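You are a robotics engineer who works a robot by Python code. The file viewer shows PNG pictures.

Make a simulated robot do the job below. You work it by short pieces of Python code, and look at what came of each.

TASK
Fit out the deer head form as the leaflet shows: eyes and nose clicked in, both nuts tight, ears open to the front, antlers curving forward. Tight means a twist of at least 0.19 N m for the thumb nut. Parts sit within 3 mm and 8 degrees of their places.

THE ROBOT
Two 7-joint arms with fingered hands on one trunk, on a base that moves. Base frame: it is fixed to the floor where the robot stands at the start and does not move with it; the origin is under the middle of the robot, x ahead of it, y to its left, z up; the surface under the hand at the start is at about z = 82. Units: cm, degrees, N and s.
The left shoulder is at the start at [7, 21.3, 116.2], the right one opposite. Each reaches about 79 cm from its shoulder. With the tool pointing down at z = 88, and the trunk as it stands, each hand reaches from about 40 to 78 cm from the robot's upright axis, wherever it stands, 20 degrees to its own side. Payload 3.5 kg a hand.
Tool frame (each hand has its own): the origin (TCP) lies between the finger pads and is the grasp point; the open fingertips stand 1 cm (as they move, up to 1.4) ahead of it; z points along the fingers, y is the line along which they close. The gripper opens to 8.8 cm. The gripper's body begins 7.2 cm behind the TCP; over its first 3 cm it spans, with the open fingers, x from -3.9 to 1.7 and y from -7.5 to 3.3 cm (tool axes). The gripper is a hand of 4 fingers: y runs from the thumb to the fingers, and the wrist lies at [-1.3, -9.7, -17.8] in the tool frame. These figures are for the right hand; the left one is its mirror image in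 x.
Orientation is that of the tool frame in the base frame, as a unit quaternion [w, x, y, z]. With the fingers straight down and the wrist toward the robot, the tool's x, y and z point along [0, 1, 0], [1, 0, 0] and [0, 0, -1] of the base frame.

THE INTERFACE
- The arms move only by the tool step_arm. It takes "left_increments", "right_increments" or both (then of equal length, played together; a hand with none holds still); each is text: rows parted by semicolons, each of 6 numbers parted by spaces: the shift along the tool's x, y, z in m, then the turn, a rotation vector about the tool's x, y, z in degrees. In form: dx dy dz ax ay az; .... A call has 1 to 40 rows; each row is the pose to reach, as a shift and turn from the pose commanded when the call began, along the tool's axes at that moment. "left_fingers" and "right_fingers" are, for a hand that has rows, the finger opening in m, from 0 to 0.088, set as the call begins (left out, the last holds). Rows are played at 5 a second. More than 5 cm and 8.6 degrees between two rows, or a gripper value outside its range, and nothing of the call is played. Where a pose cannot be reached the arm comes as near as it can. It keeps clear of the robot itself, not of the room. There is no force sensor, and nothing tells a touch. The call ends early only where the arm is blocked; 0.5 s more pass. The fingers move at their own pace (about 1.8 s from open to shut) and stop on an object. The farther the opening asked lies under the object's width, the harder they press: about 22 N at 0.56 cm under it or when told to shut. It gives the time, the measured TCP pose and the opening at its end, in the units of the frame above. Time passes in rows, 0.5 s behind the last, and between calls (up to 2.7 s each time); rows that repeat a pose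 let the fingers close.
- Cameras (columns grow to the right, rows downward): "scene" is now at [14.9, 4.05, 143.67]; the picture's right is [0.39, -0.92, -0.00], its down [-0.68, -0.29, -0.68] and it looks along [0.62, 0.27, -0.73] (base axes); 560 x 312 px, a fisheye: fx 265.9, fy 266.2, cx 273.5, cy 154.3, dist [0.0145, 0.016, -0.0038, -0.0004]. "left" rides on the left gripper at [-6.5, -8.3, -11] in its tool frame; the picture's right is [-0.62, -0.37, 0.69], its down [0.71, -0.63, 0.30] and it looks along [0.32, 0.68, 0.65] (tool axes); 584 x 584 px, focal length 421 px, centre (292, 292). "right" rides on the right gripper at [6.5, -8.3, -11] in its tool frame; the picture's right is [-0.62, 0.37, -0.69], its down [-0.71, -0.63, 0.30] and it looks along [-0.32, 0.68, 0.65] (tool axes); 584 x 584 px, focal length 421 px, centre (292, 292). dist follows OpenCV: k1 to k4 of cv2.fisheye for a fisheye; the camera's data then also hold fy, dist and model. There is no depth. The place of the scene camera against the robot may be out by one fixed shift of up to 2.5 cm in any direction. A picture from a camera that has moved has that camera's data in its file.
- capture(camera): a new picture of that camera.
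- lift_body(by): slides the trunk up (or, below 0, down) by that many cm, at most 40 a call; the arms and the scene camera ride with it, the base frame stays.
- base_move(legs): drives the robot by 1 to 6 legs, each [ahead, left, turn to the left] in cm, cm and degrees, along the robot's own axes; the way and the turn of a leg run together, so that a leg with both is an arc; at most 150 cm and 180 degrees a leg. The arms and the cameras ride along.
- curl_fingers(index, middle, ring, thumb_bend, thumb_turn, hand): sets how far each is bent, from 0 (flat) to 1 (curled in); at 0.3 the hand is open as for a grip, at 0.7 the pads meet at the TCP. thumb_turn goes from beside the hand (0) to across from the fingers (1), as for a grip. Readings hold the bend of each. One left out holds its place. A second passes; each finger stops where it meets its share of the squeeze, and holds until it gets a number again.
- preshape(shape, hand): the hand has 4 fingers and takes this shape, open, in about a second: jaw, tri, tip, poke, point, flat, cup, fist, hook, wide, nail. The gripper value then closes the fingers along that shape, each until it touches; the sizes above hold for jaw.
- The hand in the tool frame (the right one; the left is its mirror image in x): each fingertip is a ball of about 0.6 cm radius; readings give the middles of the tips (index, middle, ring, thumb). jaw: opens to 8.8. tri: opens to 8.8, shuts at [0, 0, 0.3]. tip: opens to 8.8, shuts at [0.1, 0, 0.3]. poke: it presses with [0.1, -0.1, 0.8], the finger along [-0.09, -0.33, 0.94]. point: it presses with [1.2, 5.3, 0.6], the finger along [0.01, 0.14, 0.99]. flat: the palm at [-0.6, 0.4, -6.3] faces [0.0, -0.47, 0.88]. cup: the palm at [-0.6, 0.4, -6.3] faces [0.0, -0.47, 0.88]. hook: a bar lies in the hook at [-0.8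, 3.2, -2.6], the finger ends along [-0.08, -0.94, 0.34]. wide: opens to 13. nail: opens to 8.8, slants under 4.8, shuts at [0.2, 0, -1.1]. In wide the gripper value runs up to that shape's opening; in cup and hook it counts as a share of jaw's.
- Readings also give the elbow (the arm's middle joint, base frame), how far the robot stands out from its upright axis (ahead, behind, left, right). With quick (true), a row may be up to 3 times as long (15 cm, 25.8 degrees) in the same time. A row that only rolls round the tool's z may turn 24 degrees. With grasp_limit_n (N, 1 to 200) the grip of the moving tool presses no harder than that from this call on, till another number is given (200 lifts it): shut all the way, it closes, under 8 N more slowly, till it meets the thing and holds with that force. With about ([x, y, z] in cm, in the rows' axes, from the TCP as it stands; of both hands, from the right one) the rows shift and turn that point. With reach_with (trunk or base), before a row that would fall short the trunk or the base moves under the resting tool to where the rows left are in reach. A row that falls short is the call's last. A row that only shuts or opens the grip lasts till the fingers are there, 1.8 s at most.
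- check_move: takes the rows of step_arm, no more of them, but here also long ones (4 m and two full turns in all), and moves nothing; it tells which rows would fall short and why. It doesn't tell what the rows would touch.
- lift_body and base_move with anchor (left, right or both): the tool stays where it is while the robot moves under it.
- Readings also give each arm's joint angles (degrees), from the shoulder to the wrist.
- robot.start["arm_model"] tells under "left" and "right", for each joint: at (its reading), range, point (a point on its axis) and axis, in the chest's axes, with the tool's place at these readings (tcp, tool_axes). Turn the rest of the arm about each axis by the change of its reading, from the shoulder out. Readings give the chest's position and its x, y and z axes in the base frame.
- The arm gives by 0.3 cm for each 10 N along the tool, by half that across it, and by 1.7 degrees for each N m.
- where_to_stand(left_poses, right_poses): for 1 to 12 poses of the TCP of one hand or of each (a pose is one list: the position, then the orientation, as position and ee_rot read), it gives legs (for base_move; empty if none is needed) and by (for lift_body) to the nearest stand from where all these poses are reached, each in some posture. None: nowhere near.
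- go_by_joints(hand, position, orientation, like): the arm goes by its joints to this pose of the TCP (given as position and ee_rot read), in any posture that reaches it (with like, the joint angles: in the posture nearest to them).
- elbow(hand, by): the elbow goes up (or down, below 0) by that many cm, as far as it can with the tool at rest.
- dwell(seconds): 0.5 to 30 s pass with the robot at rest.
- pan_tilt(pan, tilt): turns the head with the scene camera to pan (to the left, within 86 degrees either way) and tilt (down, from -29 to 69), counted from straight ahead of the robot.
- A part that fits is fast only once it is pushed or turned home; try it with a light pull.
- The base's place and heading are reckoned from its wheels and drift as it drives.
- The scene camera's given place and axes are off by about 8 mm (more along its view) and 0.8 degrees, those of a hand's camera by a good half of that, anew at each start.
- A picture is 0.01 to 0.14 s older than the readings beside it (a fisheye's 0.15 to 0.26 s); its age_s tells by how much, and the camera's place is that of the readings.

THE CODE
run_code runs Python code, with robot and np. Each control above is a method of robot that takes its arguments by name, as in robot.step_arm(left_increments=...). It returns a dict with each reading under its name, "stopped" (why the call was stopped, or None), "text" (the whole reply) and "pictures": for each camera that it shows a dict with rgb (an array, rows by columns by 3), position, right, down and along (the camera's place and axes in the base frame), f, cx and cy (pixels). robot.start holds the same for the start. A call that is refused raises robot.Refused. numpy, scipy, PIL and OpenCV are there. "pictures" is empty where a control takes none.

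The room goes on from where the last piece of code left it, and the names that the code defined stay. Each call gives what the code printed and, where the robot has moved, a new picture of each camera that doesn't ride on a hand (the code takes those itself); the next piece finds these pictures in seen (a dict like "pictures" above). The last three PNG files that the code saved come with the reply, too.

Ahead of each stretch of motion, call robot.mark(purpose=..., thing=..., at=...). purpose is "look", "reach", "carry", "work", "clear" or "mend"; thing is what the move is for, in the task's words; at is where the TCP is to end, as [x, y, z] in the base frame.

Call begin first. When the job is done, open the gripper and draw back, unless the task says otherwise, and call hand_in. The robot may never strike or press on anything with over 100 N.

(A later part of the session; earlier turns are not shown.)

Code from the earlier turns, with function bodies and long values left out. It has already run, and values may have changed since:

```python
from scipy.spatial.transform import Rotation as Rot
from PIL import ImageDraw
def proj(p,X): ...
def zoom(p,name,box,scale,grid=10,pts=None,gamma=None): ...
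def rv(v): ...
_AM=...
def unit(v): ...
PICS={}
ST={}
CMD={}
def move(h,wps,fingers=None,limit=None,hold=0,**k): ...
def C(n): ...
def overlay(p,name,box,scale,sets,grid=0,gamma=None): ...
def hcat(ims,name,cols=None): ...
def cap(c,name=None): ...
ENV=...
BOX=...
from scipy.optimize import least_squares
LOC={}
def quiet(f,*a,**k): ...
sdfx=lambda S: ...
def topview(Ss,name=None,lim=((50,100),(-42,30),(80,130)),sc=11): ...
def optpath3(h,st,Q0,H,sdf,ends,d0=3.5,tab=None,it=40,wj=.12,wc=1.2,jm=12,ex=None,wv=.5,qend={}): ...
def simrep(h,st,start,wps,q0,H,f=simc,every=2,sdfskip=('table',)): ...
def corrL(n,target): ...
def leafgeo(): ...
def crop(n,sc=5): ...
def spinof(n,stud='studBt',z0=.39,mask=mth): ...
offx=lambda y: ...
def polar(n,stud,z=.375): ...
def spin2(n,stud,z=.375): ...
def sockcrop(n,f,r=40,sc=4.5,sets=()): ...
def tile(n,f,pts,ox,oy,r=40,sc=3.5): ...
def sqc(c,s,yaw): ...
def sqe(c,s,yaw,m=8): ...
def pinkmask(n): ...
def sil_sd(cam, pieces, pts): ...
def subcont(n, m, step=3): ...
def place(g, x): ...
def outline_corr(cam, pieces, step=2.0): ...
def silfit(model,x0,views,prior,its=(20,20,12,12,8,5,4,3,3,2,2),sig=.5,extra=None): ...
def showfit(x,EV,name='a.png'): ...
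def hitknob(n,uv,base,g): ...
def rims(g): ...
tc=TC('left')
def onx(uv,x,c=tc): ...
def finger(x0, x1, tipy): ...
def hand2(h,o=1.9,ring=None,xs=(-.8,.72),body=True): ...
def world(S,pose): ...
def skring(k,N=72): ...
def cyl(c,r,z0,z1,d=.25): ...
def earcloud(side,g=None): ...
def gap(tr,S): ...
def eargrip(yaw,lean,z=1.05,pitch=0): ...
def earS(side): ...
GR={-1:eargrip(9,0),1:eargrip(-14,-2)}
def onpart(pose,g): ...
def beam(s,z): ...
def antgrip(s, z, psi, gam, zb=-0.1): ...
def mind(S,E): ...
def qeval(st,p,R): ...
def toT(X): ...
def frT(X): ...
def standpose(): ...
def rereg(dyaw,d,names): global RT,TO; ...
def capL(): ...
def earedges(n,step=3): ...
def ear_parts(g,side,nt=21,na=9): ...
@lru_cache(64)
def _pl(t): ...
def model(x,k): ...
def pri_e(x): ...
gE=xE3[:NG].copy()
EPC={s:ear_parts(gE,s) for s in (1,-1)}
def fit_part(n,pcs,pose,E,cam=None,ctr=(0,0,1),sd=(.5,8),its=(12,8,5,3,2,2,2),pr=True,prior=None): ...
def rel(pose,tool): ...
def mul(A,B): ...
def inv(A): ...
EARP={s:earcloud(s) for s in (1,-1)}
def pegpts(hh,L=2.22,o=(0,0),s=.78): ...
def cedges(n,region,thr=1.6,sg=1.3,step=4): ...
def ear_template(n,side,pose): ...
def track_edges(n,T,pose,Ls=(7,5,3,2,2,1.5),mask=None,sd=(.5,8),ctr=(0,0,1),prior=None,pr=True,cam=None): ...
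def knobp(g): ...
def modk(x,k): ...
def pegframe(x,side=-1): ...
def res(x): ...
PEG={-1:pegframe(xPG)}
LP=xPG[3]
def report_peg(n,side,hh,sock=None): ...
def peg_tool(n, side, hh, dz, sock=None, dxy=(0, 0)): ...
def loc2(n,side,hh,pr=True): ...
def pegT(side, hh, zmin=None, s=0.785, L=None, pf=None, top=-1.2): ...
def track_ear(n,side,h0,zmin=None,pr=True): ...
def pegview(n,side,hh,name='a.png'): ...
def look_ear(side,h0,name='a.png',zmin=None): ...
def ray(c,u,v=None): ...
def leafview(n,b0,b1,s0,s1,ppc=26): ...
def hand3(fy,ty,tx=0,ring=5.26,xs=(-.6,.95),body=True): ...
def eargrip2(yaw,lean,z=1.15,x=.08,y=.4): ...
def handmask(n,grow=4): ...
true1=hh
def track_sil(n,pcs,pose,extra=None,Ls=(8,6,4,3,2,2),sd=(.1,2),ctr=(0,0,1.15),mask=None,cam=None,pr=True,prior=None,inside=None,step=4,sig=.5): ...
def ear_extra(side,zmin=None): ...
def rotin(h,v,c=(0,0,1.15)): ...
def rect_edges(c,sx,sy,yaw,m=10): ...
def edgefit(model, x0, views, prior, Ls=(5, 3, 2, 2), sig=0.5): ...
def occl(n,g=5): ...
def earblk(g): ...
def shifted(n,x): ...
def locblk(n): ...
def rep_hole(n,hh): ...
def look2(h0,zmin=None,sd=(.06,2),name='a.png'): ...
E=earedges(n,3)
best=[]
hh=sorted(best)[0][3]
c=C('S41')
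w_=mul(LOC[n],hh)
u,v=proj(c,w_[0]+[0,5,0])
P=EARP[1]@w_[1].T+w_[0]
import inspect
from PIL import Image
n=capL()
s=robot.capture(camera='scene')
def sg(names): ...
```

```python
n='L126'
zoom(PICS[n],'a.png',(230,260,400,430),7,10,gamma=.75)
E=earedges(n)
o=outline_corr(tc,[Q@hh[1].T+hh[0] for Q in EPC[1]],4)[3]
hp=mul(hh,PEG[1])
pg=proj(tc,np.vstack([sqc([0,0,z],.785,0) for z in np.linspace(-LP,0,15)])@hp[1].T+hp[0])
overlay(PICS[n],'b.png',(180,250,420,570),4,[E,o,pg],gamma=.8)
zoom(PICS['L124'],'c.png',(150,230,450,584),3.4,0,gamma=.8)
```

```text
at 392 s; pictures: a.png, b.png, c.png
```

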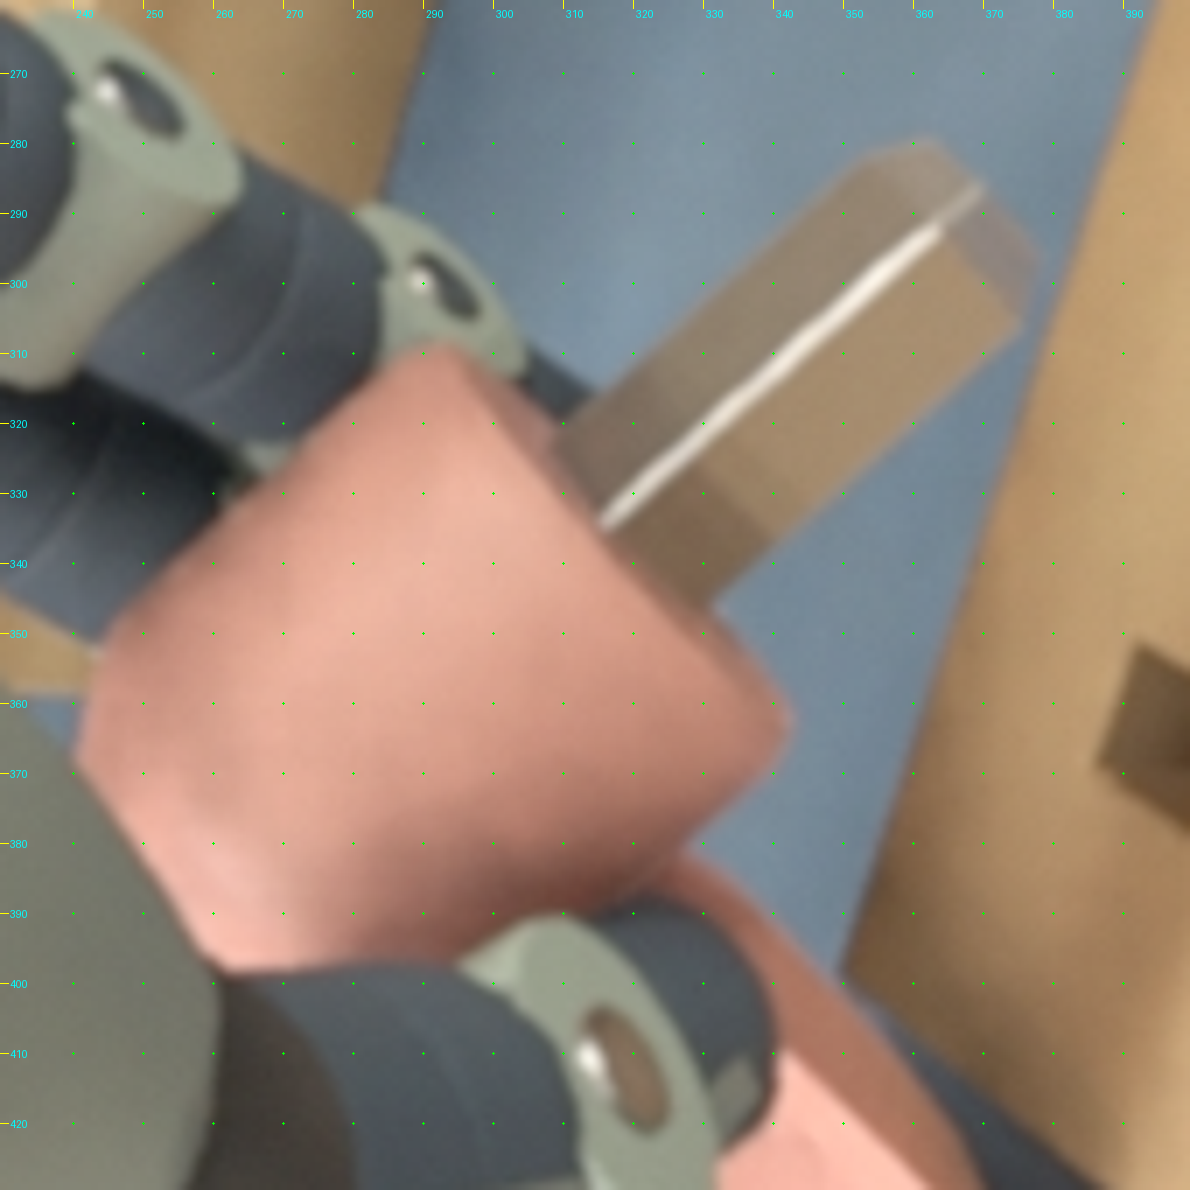

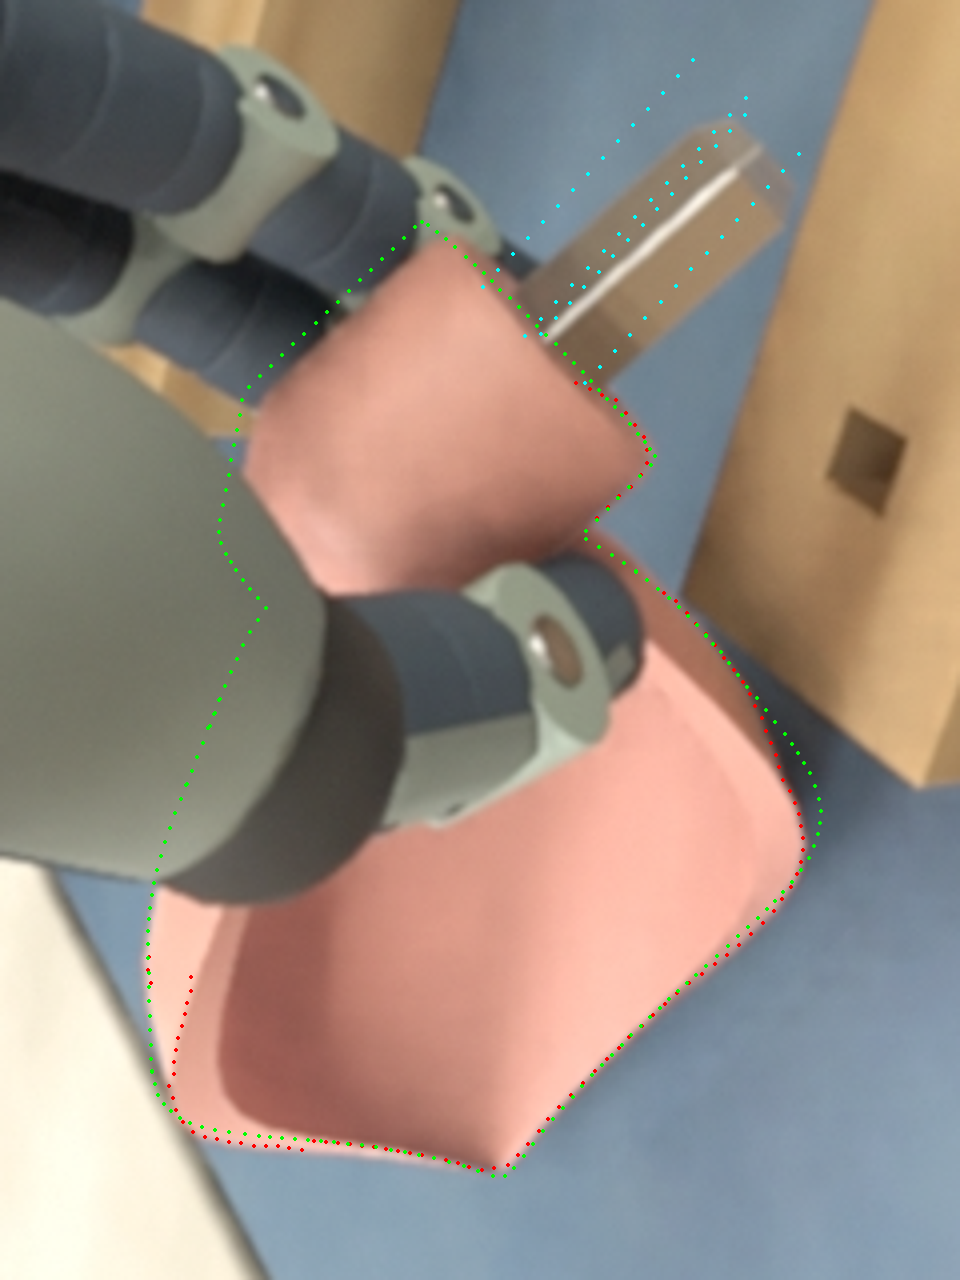

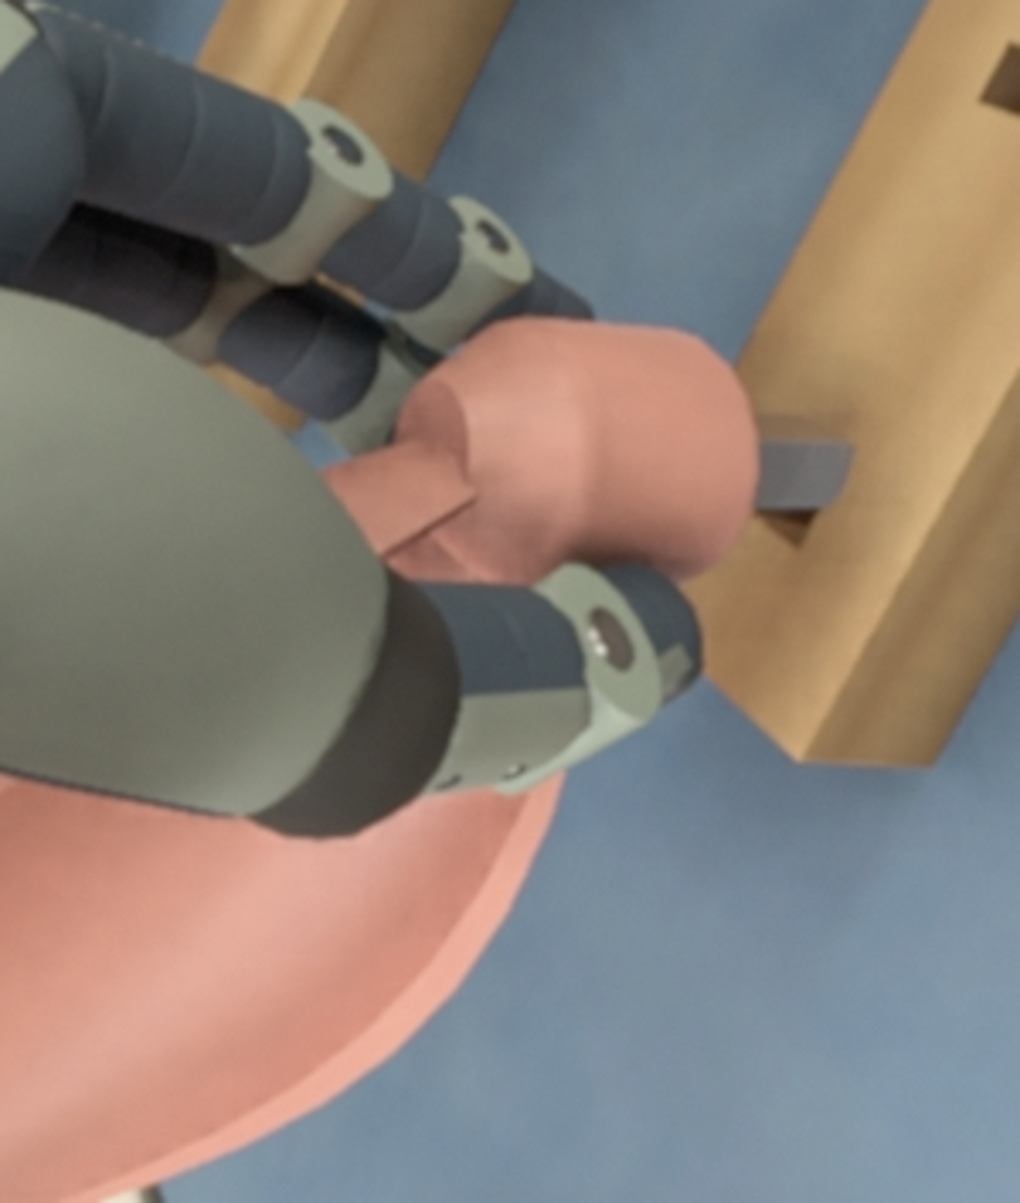

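```python
n='L126'
e=subcont(n,pinkmask(n),3)
m=Image.new('L',(584,584));d=ImageDraw.Draw(m)
d.polygon([(200,330),(236,355),(243,366),(262,395),(295,394),(308,386),(324,384),(343,405),(340,425),(320,455),(260,485),(200,500)],fill=255)
d.polygon([(200,470),(240,470),(235,540),(200,540)],fill=255)
d.polygon([(305,315),(335,340),(330,350),(305,335)],fill=255)
mm=np.array(m)>0
E=e[~mm[e[:,1].round().astype(int),e[:,0].round().astype(int)]]
E=E[(E[:,1]>300)&(E[:,0]>200)&(E[:,0]<390)&(E[:,1]<560)]
E=np.vstack([E,[[216.5,490],[217,500],[219.5,512],[223,524]]])
lines=[np.array([[312,318.5],[353.5,282]]),np.array([[315.5,335],[364,292.5]]),np.array([[332,345],[375.5,305.5]])]
def pegres(pose,pf=PEG[1],Lc=LP,s=.785):
    hp=mul(pose,pf);r=[]
    A=proj(tc,sqc([0,0,-Lc],s,0)@hp[1].T+hp[0]);B=proj(tc,sqc([0,0,0],s,0)@hp[1].T+hp[0])
    return A,B
print(pegres(hh))
cands=[]
for dd in (0,1,1.5,2):
    v=unit(hh[0]-tc['position']);h0=(hh[0]+v*dd,hh[1])
    h1=fit_part(n,EPC[1],h0,E,sd=(3,40),its=(20,12,8,5,3,3,2,2))
    cands.append(h1);print(h1[0],h1[0]+h1[1]@[0,0,1.15])
h1=cands[2]
o=outline_corr(tc,[Q@h1[1].T+h1[0] for Q in EPC[1]],4)[3]
hp=mul(h1,PEG[1])
pg=proj(tc,np.vstack([sqc([0,0,z],.785,0) for z in np.linspace(-LP,0,15)])@hp[1].T+hp[0])
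overlay(PICS[n],'b.png',(180,250,420,570),4,[E,o,pg],gamma=.8)
```

```text
(array([[365.75, 278.25],
       [379.21, 288.11],
       [366.08, 274.05],
       [352.79, 264.54]]), array([[314.77, 332.9 ],
       [325.64, 345.31],
       [310.76, 333.39],
       [300.25, 321.13]]))
L126 (103, 124, 0.36) d [-0.03 -0.15  0.06 -0.52  0.41  0.56] sd [0.02 0.03 0.03 0.14 0.07 0.11]
[-1.52 -0.07 -1.12] [-0.42 -0.24 -1.43]
L126 (101, 124, 0.37) d [-0.35 -0.66 -0.57 -0.16  0.55  0.5 ] sd [0.02 0.03 0.03 0.16 0.07 0.11]
[-1.48  0.02 -1.03] [-0.38 -0.15 -1.35]
L126 (101, 124, 0.37) d [-0.53 -0.96 -0.93 -0.16  0.55  0.5 ] sd [0.02 0.03 0.03 0.16 0.07 0.11]
[-1.48  0.02 -1.03] [-0.38 -0.15 -1.35]
L126 (101, 124, 0.38) d [-0.71 -1.26 -1.28 -0.16  0.55  0.49] sd [0.02 0.03 0.03 0.16 0.07 0.11]
[-1.48  0.02 -1.03] [-0.38 -0.15 -1.35]
at 392 s; pictures: b.png
```

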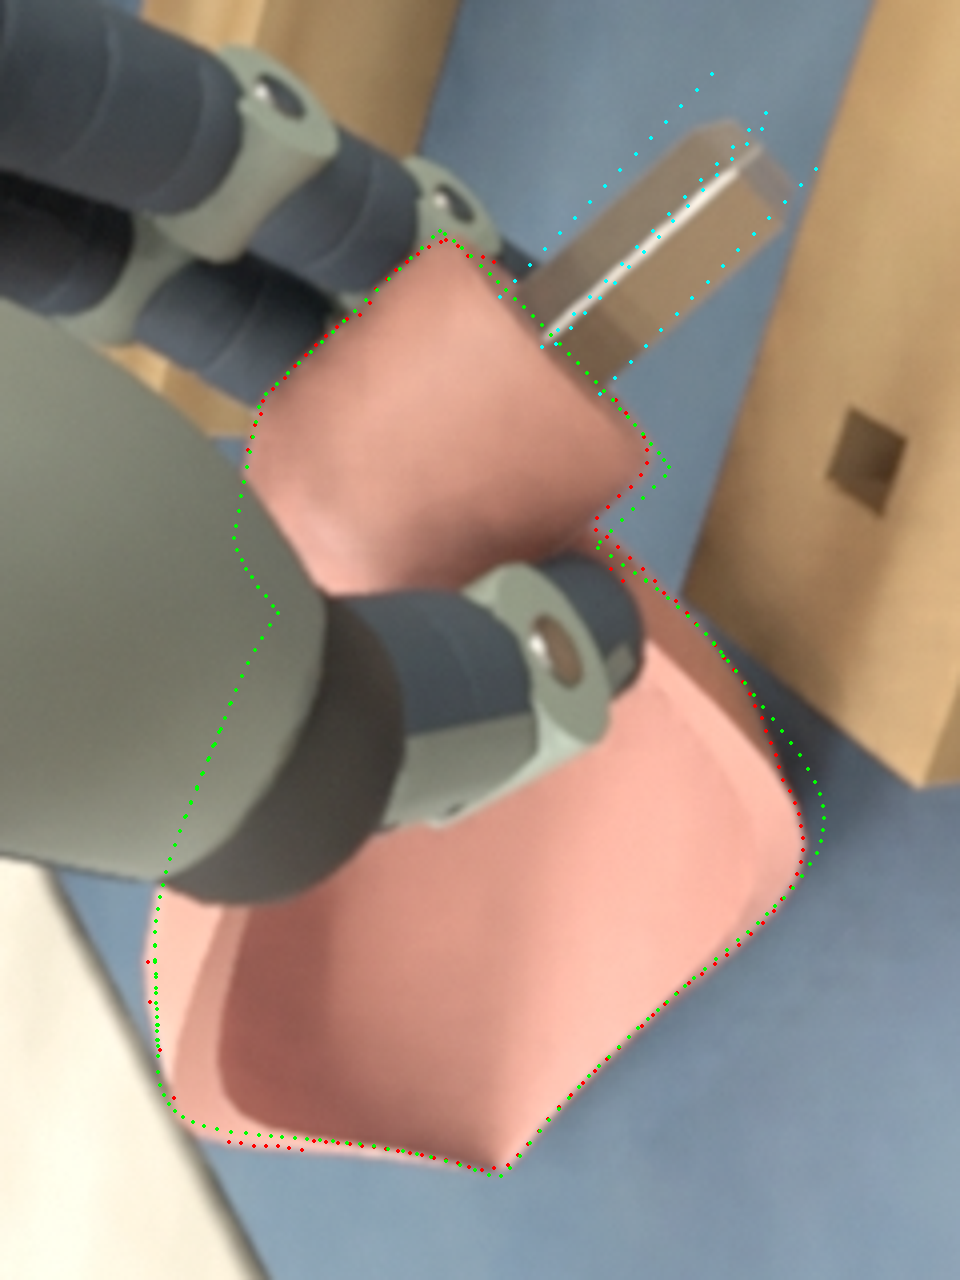

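```python
from scipy.spatial import cKDTree
def sil_res(cam,pcs,pose,E):
    X,_,nn,uv=None,None,None,None
    oc=outline_corr(cam,[Q@pose[1].T+pose[0] for Q in pcs],1.0)
    uv=oc[3];tr=cKDTree(uv);dd,i=tr.query(E);return dd
print(sqc([0,0,0],1,0))
```

```text
[[ 0.5  0.5  0. ]
 [-0.5  0.5  0. ]
 [-0.5 -0.5  0. ]
 [ 0.5 -0.5  0. ]]
at 392 s; pictures: none, as the robot has not moved
```

```python
def fit3(h0,E,sidx=(3,0,1),free=False,wsh=1.):
    ctr=np.array([0,0,1.15]);c=h0[0]+h0[1]@ctr
    P=lambda x:(c+x[:3]-rv(x[3:6])@h0[1]@ctr,rv(x[3:6])@h0[1])
    x=np.zeros(9)
    def pcsx(x):
        k=EPC[1][0].copy();k[:,:2]*=(1+x[6]);return [k]+EPC[1][1:]
    knob=(E[:,1]<384)
    for it in range(12):
        p,R=P(x);I,J,s,pp,nn=outline_corr(tc,[Q@R.T+p for Q in pcsx(x)],1.);d,i=cKDTree(pp).query(E)
        def res(x):
            p,R=P(x);UV=proj(tc,np.vstack(pcsx(x))@R.T+p);r=((UV[I[i]]*(1-s[i])+UV[J[i]]*s[i]-E)*nn[i]).sum(1)/np.where(knob,.7,2.*wsh)
            A,B=pegres((p,R),s=.785+x[7]);rr=[]
            for k,l in zip(sidx,lines):
                t=unit(A[k]-B[k]);nrm=np.array([t[1],-t[0]]);rr+=list((l-B[k])@nrm/.3)
            tip=(proj(tc,R@gE[8:11]+p)-[304.5,542])/1.5
            return np.r_[r,rr,tip,x[6]/(.03 if free else 1e-4),x[7]/(.04 if free else 1e-4),x[8]]
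        s_=least_squares(res,x,x_scale=[.1]*3+[1]*3+[.01,.01,1]);x=s_.x
    print('cost',s_.cost.round(1),x.round(3),'sd',np.sqrt(np.diag(np.linalg.pinv(s_.jac.T@s_.jac))).round(2)[:8])
    return P(x),pcsx(x),x
outs=[]
for sidx in ((3,0,1),(3,2,1)):
  for free in (False,True):
    h2,pc2,x2=fit3(h1,E,sidx,free);outs.append((h2,pc2,x2));print(sidx,free,h2[0],h2[0]+h2[1]@[0,0,1.15],np.degrees(Rot.from_matrix(true1[1].T@h2[1]).as_rotvec()))
ims=[]
for h2,pc2,x2 in (outs[1],outs[3]):
    o=outline_corr(tc,[Q@h2[1].T+h2[0] for Q in pc2],4)[3]
    hp=mul(h2,PEG[1])
    pg=proj(tc,np.vstack([sqc([0,0,z],.785+x2[7],0) for z in np.linspace(-LP,0,15)])@hp[1].T+hp[0])
    ims.append(overlay(PICS[n],None,(180,250,420,570),3.5,[E,o,pg],gamma=.8))
hcat(ims,'b.png')
```

```text
cost 270.5 [ 0.19  0.4   0.4   3.5   1.39  1.47 -0.   -0.    0.  ] sd [0.02 0.03 0.03 0.19 0.13 0.13 0.   0.  ]
(3, 0, 1) False [-1.28  0.37 -0.6 ] [-0.19  0.25 -0.95] [-69.51  14.02  -0.16]
cost 240.9 [ 0.    0.08  0.01  2.71  0.91  2.25 -0.05 -0.06  0.  ] sd [0.03 0.05 0.06 0.21 0.14 0.16 0.01 0.01]
(3, 0, 1) True [-1.48  0.04 -1.  ] [-0.38 -0.07 -1.34] [-70.11  14.02  -1.29]
cost 217.3 [ 0.2   0.4   0.41  4.04  1.4   1.98 -0.   -0.    0.  ] sd [0.02 0.02 0.03 0.2  0.13 0.13 0.   0.  ]
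(3, 2, 1) False [-1.28  0.36 -0.59] [-0.19  0.25 -0.94] [-69.28  14.78  -0.25]
cost 195.9 [ 0.05  0.16  0.11  3.44  1.04  2.54 -0.04 -0.05  0.  ] sd [0.03 0.05 0.06 0.22 0.14 0.16 0.01 0.01]
(3, 2, 1) True [-1.43  0.11 -0.9 ] [-0.34  0.01 -1.24] [-69.74  14.76  -1.08]
at 392 s; pictures: b.png
```

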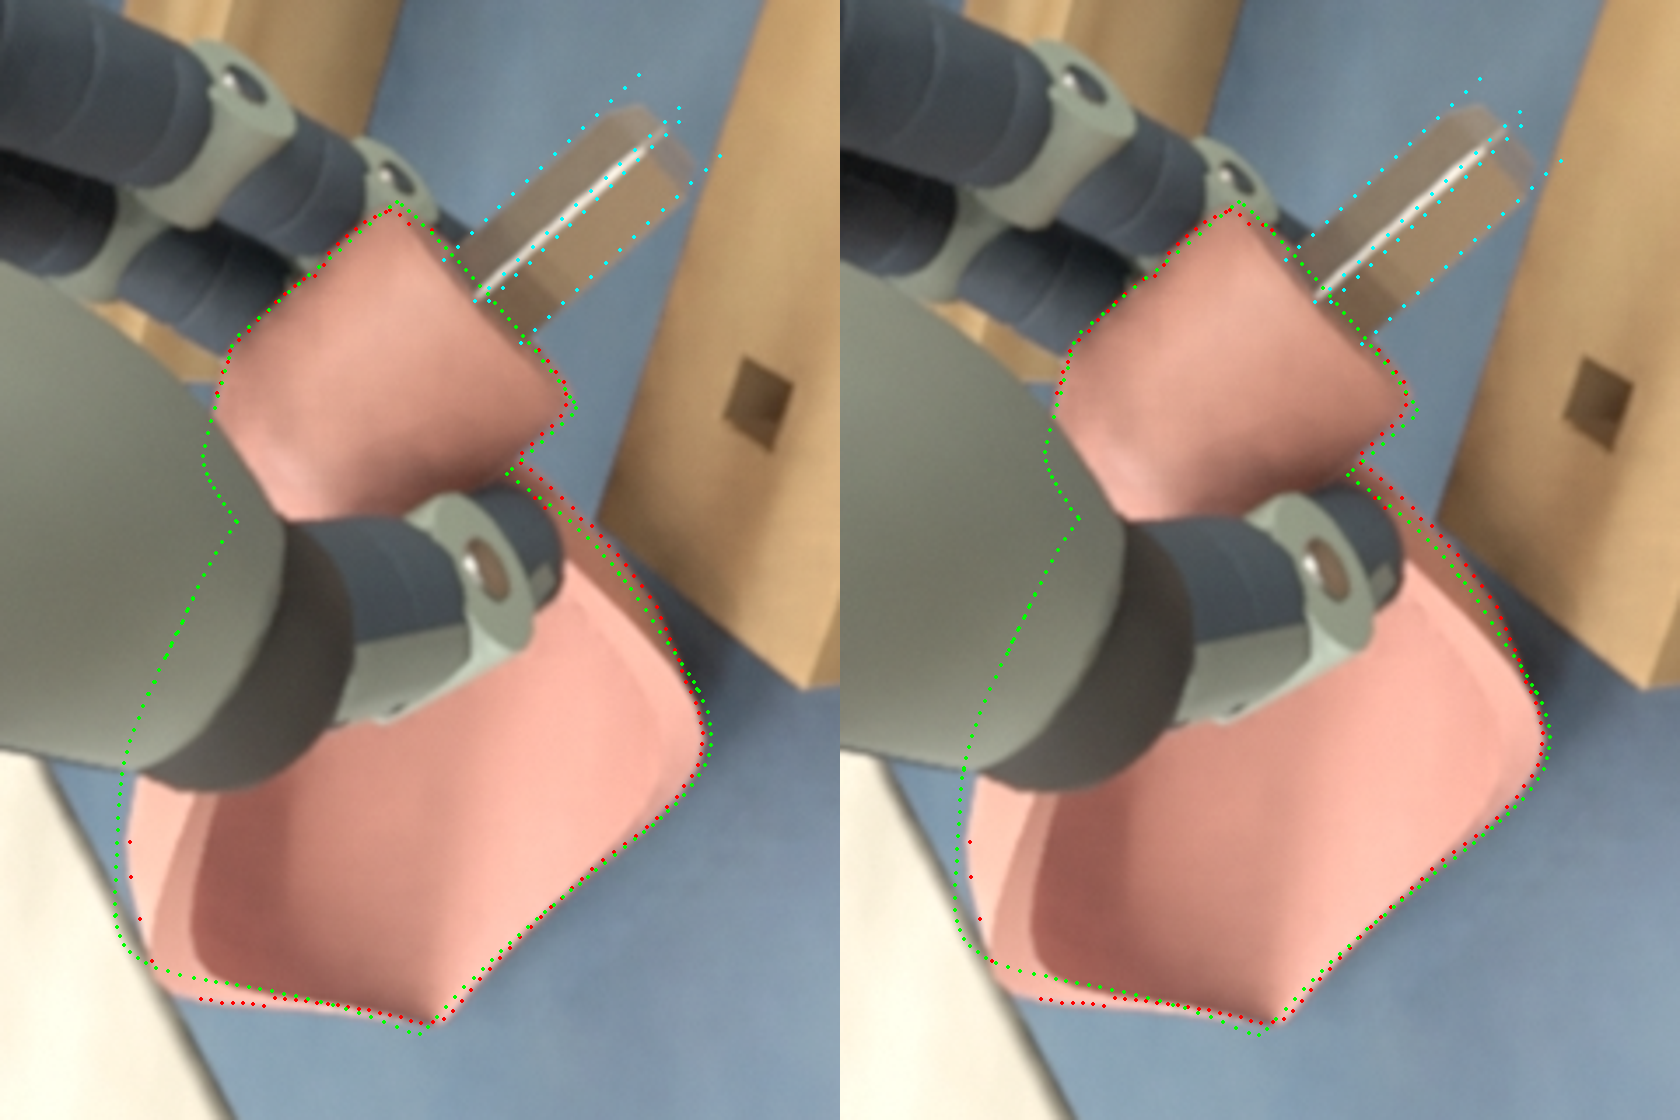

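```python
hL=outs[2][0]; hL=((outs[2][0][0]+outs[3][0][0])/2,outs[2][0][1])
print(hL)
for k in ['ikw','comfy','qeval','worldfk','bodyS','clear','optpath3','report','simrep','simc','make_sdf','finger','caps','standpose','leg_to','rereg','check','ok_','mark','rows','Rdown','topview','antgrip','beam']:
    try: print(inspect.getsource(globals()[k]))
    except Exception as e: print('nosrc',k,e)
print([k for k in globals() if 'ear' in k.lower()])
print(BOX); print({k:np.shape(v) for k,v in ENV.items()})
```

```text
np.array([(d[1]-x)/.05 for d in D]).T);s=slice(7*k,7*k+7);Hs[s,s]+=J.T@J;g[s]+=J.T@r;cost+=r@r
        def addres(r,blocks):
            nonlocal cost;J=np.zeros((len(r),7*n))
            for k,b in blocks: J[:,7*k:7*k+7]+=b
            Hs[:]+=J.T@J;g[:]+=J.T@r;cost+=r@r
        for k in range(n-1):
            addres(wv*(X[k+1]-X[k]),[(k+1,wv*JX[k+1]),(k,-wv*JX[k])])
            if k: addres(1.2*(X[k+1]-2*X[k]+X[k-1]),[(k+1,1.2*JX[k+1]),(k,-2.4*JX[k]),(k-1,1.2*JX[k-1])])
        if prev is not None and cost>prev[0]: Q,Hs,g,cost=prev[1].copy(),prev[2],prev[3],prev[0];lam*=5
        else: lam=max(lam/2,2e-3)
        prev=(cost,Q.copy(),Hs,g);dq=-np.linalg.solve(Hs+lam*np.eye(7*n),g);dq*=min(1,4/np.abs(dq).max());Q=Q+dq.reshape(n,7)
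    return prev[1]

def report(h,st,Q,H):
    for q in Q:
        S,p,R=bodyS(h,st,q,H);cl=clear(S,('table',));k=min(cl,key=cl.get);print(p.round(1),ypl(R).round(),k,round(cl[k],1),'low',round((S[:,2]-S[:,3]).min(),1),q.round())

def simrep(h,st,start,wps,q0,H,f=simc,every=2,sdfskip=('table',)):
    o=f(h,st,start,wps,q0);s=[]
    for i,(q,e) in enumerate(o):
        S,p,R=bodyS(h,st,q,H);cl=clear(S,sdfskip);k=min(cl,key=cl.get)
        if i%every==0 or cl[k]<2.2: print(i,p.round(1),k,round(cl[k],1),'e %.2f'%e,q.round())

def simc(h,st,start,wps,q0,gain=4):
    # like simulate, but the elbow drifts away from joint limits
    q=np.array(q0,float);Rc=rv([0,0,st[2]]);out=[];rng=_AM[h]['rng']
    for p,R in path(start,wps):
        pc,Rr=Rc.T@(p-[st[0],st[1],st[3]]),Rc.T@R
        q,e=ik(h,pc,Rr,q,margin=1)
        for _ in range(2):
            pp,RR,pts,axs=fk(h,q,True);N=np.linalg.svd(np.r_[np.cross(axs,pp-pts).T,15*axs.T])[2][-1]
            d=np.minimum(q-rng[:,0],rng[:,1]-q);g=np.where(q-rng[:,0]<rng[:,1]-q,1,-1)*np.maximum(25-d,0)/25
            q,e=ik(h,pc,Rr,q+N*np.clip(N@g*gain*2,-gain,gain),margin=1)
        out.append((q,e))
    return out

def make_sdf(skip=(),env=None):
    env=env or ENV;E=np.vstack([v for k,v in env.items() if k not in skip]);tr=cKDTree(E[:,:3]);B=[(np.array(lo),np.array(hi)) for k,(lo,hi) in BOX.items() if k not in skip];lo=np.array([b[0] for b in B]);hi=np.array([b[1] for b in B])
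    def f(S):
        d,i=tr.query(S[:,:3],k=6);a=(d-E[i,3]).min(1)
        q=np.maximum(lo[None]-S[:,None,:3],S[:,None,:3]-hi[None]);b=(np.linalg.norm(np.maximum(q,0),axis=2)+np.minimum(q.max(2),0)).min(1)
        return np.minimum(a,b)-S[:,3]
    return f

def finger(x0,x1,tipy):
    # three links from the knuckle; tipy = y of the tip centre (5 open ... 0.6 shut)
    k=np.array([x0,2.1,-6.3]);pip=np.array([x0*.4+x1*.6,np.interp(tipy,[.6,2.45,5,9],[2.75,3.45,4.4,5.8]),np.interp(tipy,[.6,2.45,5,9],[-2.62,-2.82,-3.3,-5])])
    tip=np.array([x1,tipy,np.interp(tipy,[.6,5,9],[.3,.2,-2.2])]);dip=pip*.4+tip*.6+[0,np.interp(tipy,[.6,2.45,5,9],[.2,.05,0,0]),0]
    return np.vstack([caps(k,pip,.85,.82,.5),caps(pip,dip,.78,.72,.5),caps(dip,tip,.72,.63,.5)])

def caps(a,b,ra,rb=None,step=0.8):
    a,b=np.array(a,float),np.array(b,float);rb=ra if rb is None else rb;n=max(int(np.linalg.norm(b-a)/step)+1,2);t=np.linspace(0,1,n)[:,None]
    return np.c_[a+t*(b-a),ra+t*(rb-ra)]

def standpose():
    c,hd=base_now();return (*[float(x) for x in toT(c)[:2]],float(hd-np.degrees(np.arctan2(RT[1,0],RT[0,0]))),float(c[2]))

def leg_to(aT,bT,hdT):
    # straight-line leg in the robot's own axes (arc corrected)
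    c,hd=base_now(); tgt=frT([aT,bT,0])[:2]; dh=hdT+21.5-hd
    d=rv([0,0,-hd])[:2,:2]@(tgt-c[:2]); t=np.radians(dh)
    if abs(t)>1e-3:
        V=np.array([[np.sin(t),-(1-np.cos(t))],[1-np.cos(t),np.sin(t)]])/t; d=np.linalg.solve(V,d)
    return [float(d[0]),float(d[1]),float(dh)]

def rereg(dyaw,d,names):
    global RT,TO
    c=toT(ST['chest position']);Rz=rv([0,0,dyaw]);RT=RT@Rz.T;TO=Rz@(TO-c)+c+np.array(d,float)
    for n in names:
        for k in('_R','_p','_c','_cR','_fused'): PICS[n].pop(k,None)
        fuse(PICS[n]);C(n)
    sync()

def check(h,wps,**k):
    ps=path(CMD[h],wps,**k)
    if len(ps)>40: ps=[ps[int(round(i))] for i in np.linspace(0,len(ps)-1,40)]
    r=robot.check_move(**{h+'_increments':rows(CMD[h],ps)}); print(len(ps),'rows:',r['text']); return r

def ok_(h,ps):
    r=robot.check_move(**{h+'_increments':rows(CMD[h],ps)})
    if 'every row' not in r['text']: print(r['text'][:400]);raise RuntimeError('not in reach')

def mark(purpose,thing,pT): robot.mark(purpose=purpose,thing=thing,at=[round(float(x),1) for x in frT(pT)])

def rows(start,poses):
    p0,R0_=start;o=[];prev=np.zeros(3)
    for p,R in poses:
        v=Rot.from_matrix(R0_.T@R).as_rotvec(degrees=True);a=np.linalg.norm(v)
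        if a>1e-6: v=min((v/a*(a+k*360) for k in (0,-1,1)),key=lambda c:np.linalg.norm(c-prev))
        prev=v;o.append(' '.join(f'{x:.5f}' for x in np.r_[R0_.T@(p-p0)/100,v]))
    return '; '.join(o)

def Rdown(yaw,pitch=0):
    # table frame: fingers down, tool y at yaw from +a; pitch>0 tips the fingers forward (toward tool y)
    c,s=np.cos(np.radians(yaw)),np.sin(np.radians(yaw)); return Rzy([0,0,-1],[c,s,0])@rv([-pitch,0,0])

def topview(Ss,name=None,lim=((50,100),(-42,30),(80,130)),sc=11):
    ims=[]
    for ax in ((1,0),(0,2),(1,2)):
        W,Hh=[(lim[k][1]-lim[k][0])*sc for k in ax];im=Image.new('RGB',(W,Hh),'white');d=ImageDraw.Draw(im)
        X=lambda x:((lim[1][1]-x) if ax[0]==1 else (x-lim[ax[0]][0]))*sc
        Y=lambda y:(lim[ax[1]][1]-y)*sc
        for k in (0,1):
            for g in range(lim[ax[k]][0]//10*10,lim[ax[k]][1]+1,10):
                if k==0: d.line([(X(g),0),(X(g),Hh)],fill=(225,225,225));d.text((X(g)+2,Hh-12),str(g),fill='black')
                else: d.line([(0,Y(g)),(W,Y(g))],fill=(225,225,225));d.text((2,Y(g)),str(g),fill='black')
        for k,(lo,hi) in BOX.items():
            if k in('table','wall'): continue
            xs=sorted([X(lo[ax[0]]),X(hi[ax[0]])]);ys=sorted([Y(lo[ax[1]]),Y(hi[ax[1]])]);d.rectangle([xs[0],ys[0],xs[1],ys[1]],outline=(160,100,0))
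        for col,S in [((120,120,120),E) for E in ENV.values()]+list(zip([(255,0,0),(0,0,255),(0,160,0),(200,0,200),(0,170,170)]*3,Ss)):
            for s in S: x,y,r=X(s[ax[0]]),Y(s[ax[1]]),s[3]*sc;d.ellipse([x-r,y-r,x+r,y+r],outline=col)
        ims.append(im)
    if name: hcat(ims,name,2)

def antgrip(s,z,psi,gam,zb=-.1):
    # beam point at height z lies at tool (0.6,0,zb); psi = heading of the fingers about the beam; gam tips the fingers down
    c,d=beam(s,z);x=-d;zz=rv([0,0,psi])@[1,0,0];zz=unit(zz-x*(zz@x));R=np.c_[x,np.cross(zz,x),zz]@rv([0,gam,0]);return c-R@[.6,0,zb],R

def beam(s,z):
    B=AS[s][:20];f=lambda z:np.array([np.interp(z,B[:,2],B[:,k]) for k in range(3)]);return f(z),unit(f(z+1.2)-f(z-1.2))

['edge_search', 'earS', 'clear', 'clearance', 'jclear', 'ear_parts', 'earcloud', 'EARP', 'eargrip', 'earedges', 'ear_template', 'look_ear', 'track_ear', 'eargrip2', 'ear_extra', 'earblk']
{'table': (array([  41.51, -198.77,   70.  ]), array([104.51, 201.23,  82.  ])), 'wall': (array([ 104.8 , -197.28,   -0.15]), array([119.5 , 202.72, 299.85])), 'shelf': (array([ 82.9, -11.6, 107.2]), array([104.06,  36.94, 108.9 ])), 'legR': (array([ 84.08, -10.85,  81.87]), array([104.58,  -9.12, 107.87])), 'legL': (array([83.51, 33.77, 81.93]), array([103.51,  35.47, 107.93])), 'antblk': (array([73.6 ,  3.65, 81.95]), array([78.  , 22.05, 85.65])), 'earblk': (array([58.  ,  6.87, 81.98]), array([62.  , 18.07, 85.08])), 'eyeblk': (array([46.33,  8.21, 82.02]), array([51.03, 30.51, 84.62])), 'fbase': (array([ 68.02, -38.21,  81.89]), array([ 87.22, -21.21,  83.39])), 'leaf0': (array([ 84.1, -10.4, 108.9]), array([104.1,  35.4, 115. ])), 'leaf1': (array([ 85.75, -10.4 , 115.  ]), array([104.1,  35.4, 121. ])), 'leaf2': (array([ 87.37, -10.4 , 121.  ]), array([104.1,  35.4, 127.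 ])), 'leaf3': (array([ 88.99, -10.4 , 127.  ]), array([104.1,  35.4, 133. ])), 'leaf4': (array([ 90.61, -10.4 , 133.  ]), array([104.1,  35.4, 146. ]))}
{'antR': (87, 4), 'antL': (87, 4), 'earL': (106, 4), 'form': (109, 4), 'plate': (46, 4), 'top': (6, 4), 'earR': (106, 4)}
at 392 s; pictures: none, as the robot has not moved
```

```python
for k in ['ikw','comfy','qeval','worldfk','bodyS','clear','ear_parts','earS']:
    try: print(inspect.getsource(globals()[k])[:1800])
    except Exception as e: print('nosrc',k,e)
print(_AM['right']['rng']); print(ST['right_joint angles'], ST['right_fingertips'])
for Q in EPC[1][1::4]: print(Q[[0,4,8]].round(2).tolist())
topview([],'a.png',lim=((40,100),(-55,30),(80,130)),sc=10)
```

```text
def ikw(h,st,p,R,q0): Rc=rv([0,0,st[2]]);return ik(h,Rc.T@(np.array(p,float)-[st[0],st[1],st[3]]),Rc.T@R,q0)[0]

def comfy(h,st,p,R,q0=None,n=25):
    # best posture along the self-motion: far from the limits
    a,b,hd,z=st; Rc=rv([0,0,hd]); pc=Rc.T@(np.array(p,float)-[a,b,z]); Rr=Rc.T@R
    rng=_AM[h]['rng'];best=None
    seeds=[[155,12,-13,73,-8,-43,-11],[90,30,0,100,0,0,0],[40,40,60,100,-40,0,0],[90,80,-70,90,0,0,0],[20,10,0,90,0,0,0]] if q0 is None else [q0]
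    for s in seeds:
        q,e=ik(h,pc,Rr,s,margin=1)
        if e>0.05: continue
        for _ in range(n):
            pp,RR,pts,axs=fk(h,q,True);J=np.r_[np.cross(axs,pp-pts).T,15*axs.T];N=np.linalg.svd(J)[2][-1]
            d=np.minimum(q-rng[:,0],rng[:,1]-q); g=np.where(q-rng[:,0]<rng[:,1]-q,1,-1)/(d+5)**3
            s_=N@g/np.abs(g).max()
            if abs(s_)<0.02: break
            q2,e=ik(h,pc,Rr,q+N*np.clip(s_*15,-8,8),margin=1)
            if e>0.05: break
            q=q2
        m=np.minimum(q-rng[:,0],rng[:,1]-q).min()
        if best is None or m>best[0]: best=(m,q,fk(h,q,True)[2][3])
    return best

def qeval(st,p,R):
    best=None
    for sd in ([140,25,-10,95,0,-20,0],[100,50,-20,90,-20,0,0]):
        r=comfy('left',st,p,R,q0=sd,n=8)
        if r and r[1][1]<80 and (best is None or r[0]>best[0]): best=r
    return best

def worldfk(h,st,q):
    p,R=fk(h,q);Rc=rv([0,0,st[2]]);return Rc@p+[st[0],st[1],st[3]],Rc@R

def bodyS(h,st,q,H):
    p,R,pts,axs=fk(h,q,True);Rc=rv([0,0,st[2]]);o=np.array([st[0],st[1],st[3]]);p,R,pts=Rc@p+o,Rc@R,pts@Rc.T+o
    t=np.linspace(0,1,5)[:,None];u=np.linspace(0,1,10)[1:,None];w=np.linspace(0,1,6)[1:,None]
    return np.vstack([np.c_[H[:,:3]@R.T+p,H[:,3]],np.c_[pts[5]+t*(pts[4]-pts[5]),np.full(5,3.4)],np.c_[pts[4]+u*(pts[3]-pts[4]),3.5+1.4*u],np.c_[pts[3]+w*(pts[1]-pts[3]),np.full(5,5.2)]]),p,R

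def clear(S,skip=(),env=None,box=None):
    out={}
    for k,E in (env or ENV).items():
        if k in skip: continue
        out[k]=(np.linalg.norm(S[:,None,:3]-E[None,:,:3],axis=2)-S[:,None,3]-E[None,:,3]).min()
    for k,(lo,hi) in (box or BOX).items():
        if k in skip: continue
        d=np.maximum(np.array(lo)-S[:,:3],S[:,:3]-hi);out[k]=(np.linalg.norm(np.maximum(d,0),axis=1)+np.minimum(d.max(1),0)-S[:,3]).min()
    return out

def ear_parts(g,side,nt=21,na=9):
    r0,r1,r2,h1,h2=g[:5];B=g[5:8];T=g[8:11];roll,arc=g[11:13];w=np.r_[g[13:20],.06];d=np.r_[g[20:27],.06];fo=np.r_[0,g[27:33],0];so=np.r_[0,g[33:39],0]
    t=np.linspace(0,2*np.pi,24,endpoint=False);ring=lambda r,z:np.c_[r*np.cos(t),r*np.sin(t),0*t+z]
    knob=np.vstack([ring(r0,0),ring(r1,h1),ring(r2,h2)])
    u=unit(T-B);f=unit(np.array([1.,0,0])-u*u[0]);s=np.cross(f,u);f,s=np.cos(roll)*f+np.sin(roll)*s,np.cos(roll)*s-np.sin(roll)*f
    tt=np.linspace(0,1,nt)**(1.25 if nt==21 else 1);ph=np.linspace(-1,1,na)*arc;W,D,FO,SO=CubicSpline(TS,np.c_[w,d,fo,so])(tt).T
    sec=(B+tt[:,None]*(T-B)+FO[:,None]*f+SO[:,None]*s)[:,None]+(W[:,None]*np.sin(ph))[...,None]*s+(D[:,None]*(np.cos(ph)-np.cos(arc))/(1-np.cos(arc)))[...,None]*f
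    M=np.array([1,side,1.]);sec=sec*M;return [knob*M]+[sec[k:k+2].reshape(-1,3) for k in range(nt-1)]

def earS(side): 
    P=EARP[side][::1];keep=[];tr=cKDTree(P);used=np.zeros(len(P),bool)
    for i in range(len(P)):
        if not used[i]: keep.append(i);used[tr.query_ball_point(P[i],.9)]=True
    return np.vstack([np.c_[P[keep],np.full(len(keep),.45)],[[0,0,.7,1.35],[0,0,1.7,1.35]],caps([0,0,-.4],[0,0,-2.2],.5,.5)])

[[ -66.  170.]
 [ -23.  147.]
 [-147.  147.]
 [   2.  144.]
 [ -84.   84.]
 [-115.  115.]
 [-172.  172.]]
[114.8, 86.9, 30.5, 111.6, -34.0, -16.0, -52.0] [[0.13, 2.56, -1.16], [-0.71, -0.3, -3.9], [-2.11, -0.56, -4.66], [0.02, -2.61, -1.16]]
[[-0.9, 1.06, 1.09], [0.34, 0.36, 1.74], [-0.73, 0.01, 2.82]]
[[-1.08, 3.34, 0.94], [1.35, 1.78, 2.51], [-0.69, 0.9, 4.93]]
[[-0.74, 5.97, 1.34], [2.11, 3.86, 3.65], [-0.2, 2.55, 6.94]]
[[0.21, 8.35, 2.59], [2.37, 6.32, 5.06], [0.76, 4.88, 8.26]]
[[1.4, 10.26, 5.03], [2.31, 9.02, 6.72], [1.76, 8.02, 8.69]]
at 392 s; pictures: a.png
```

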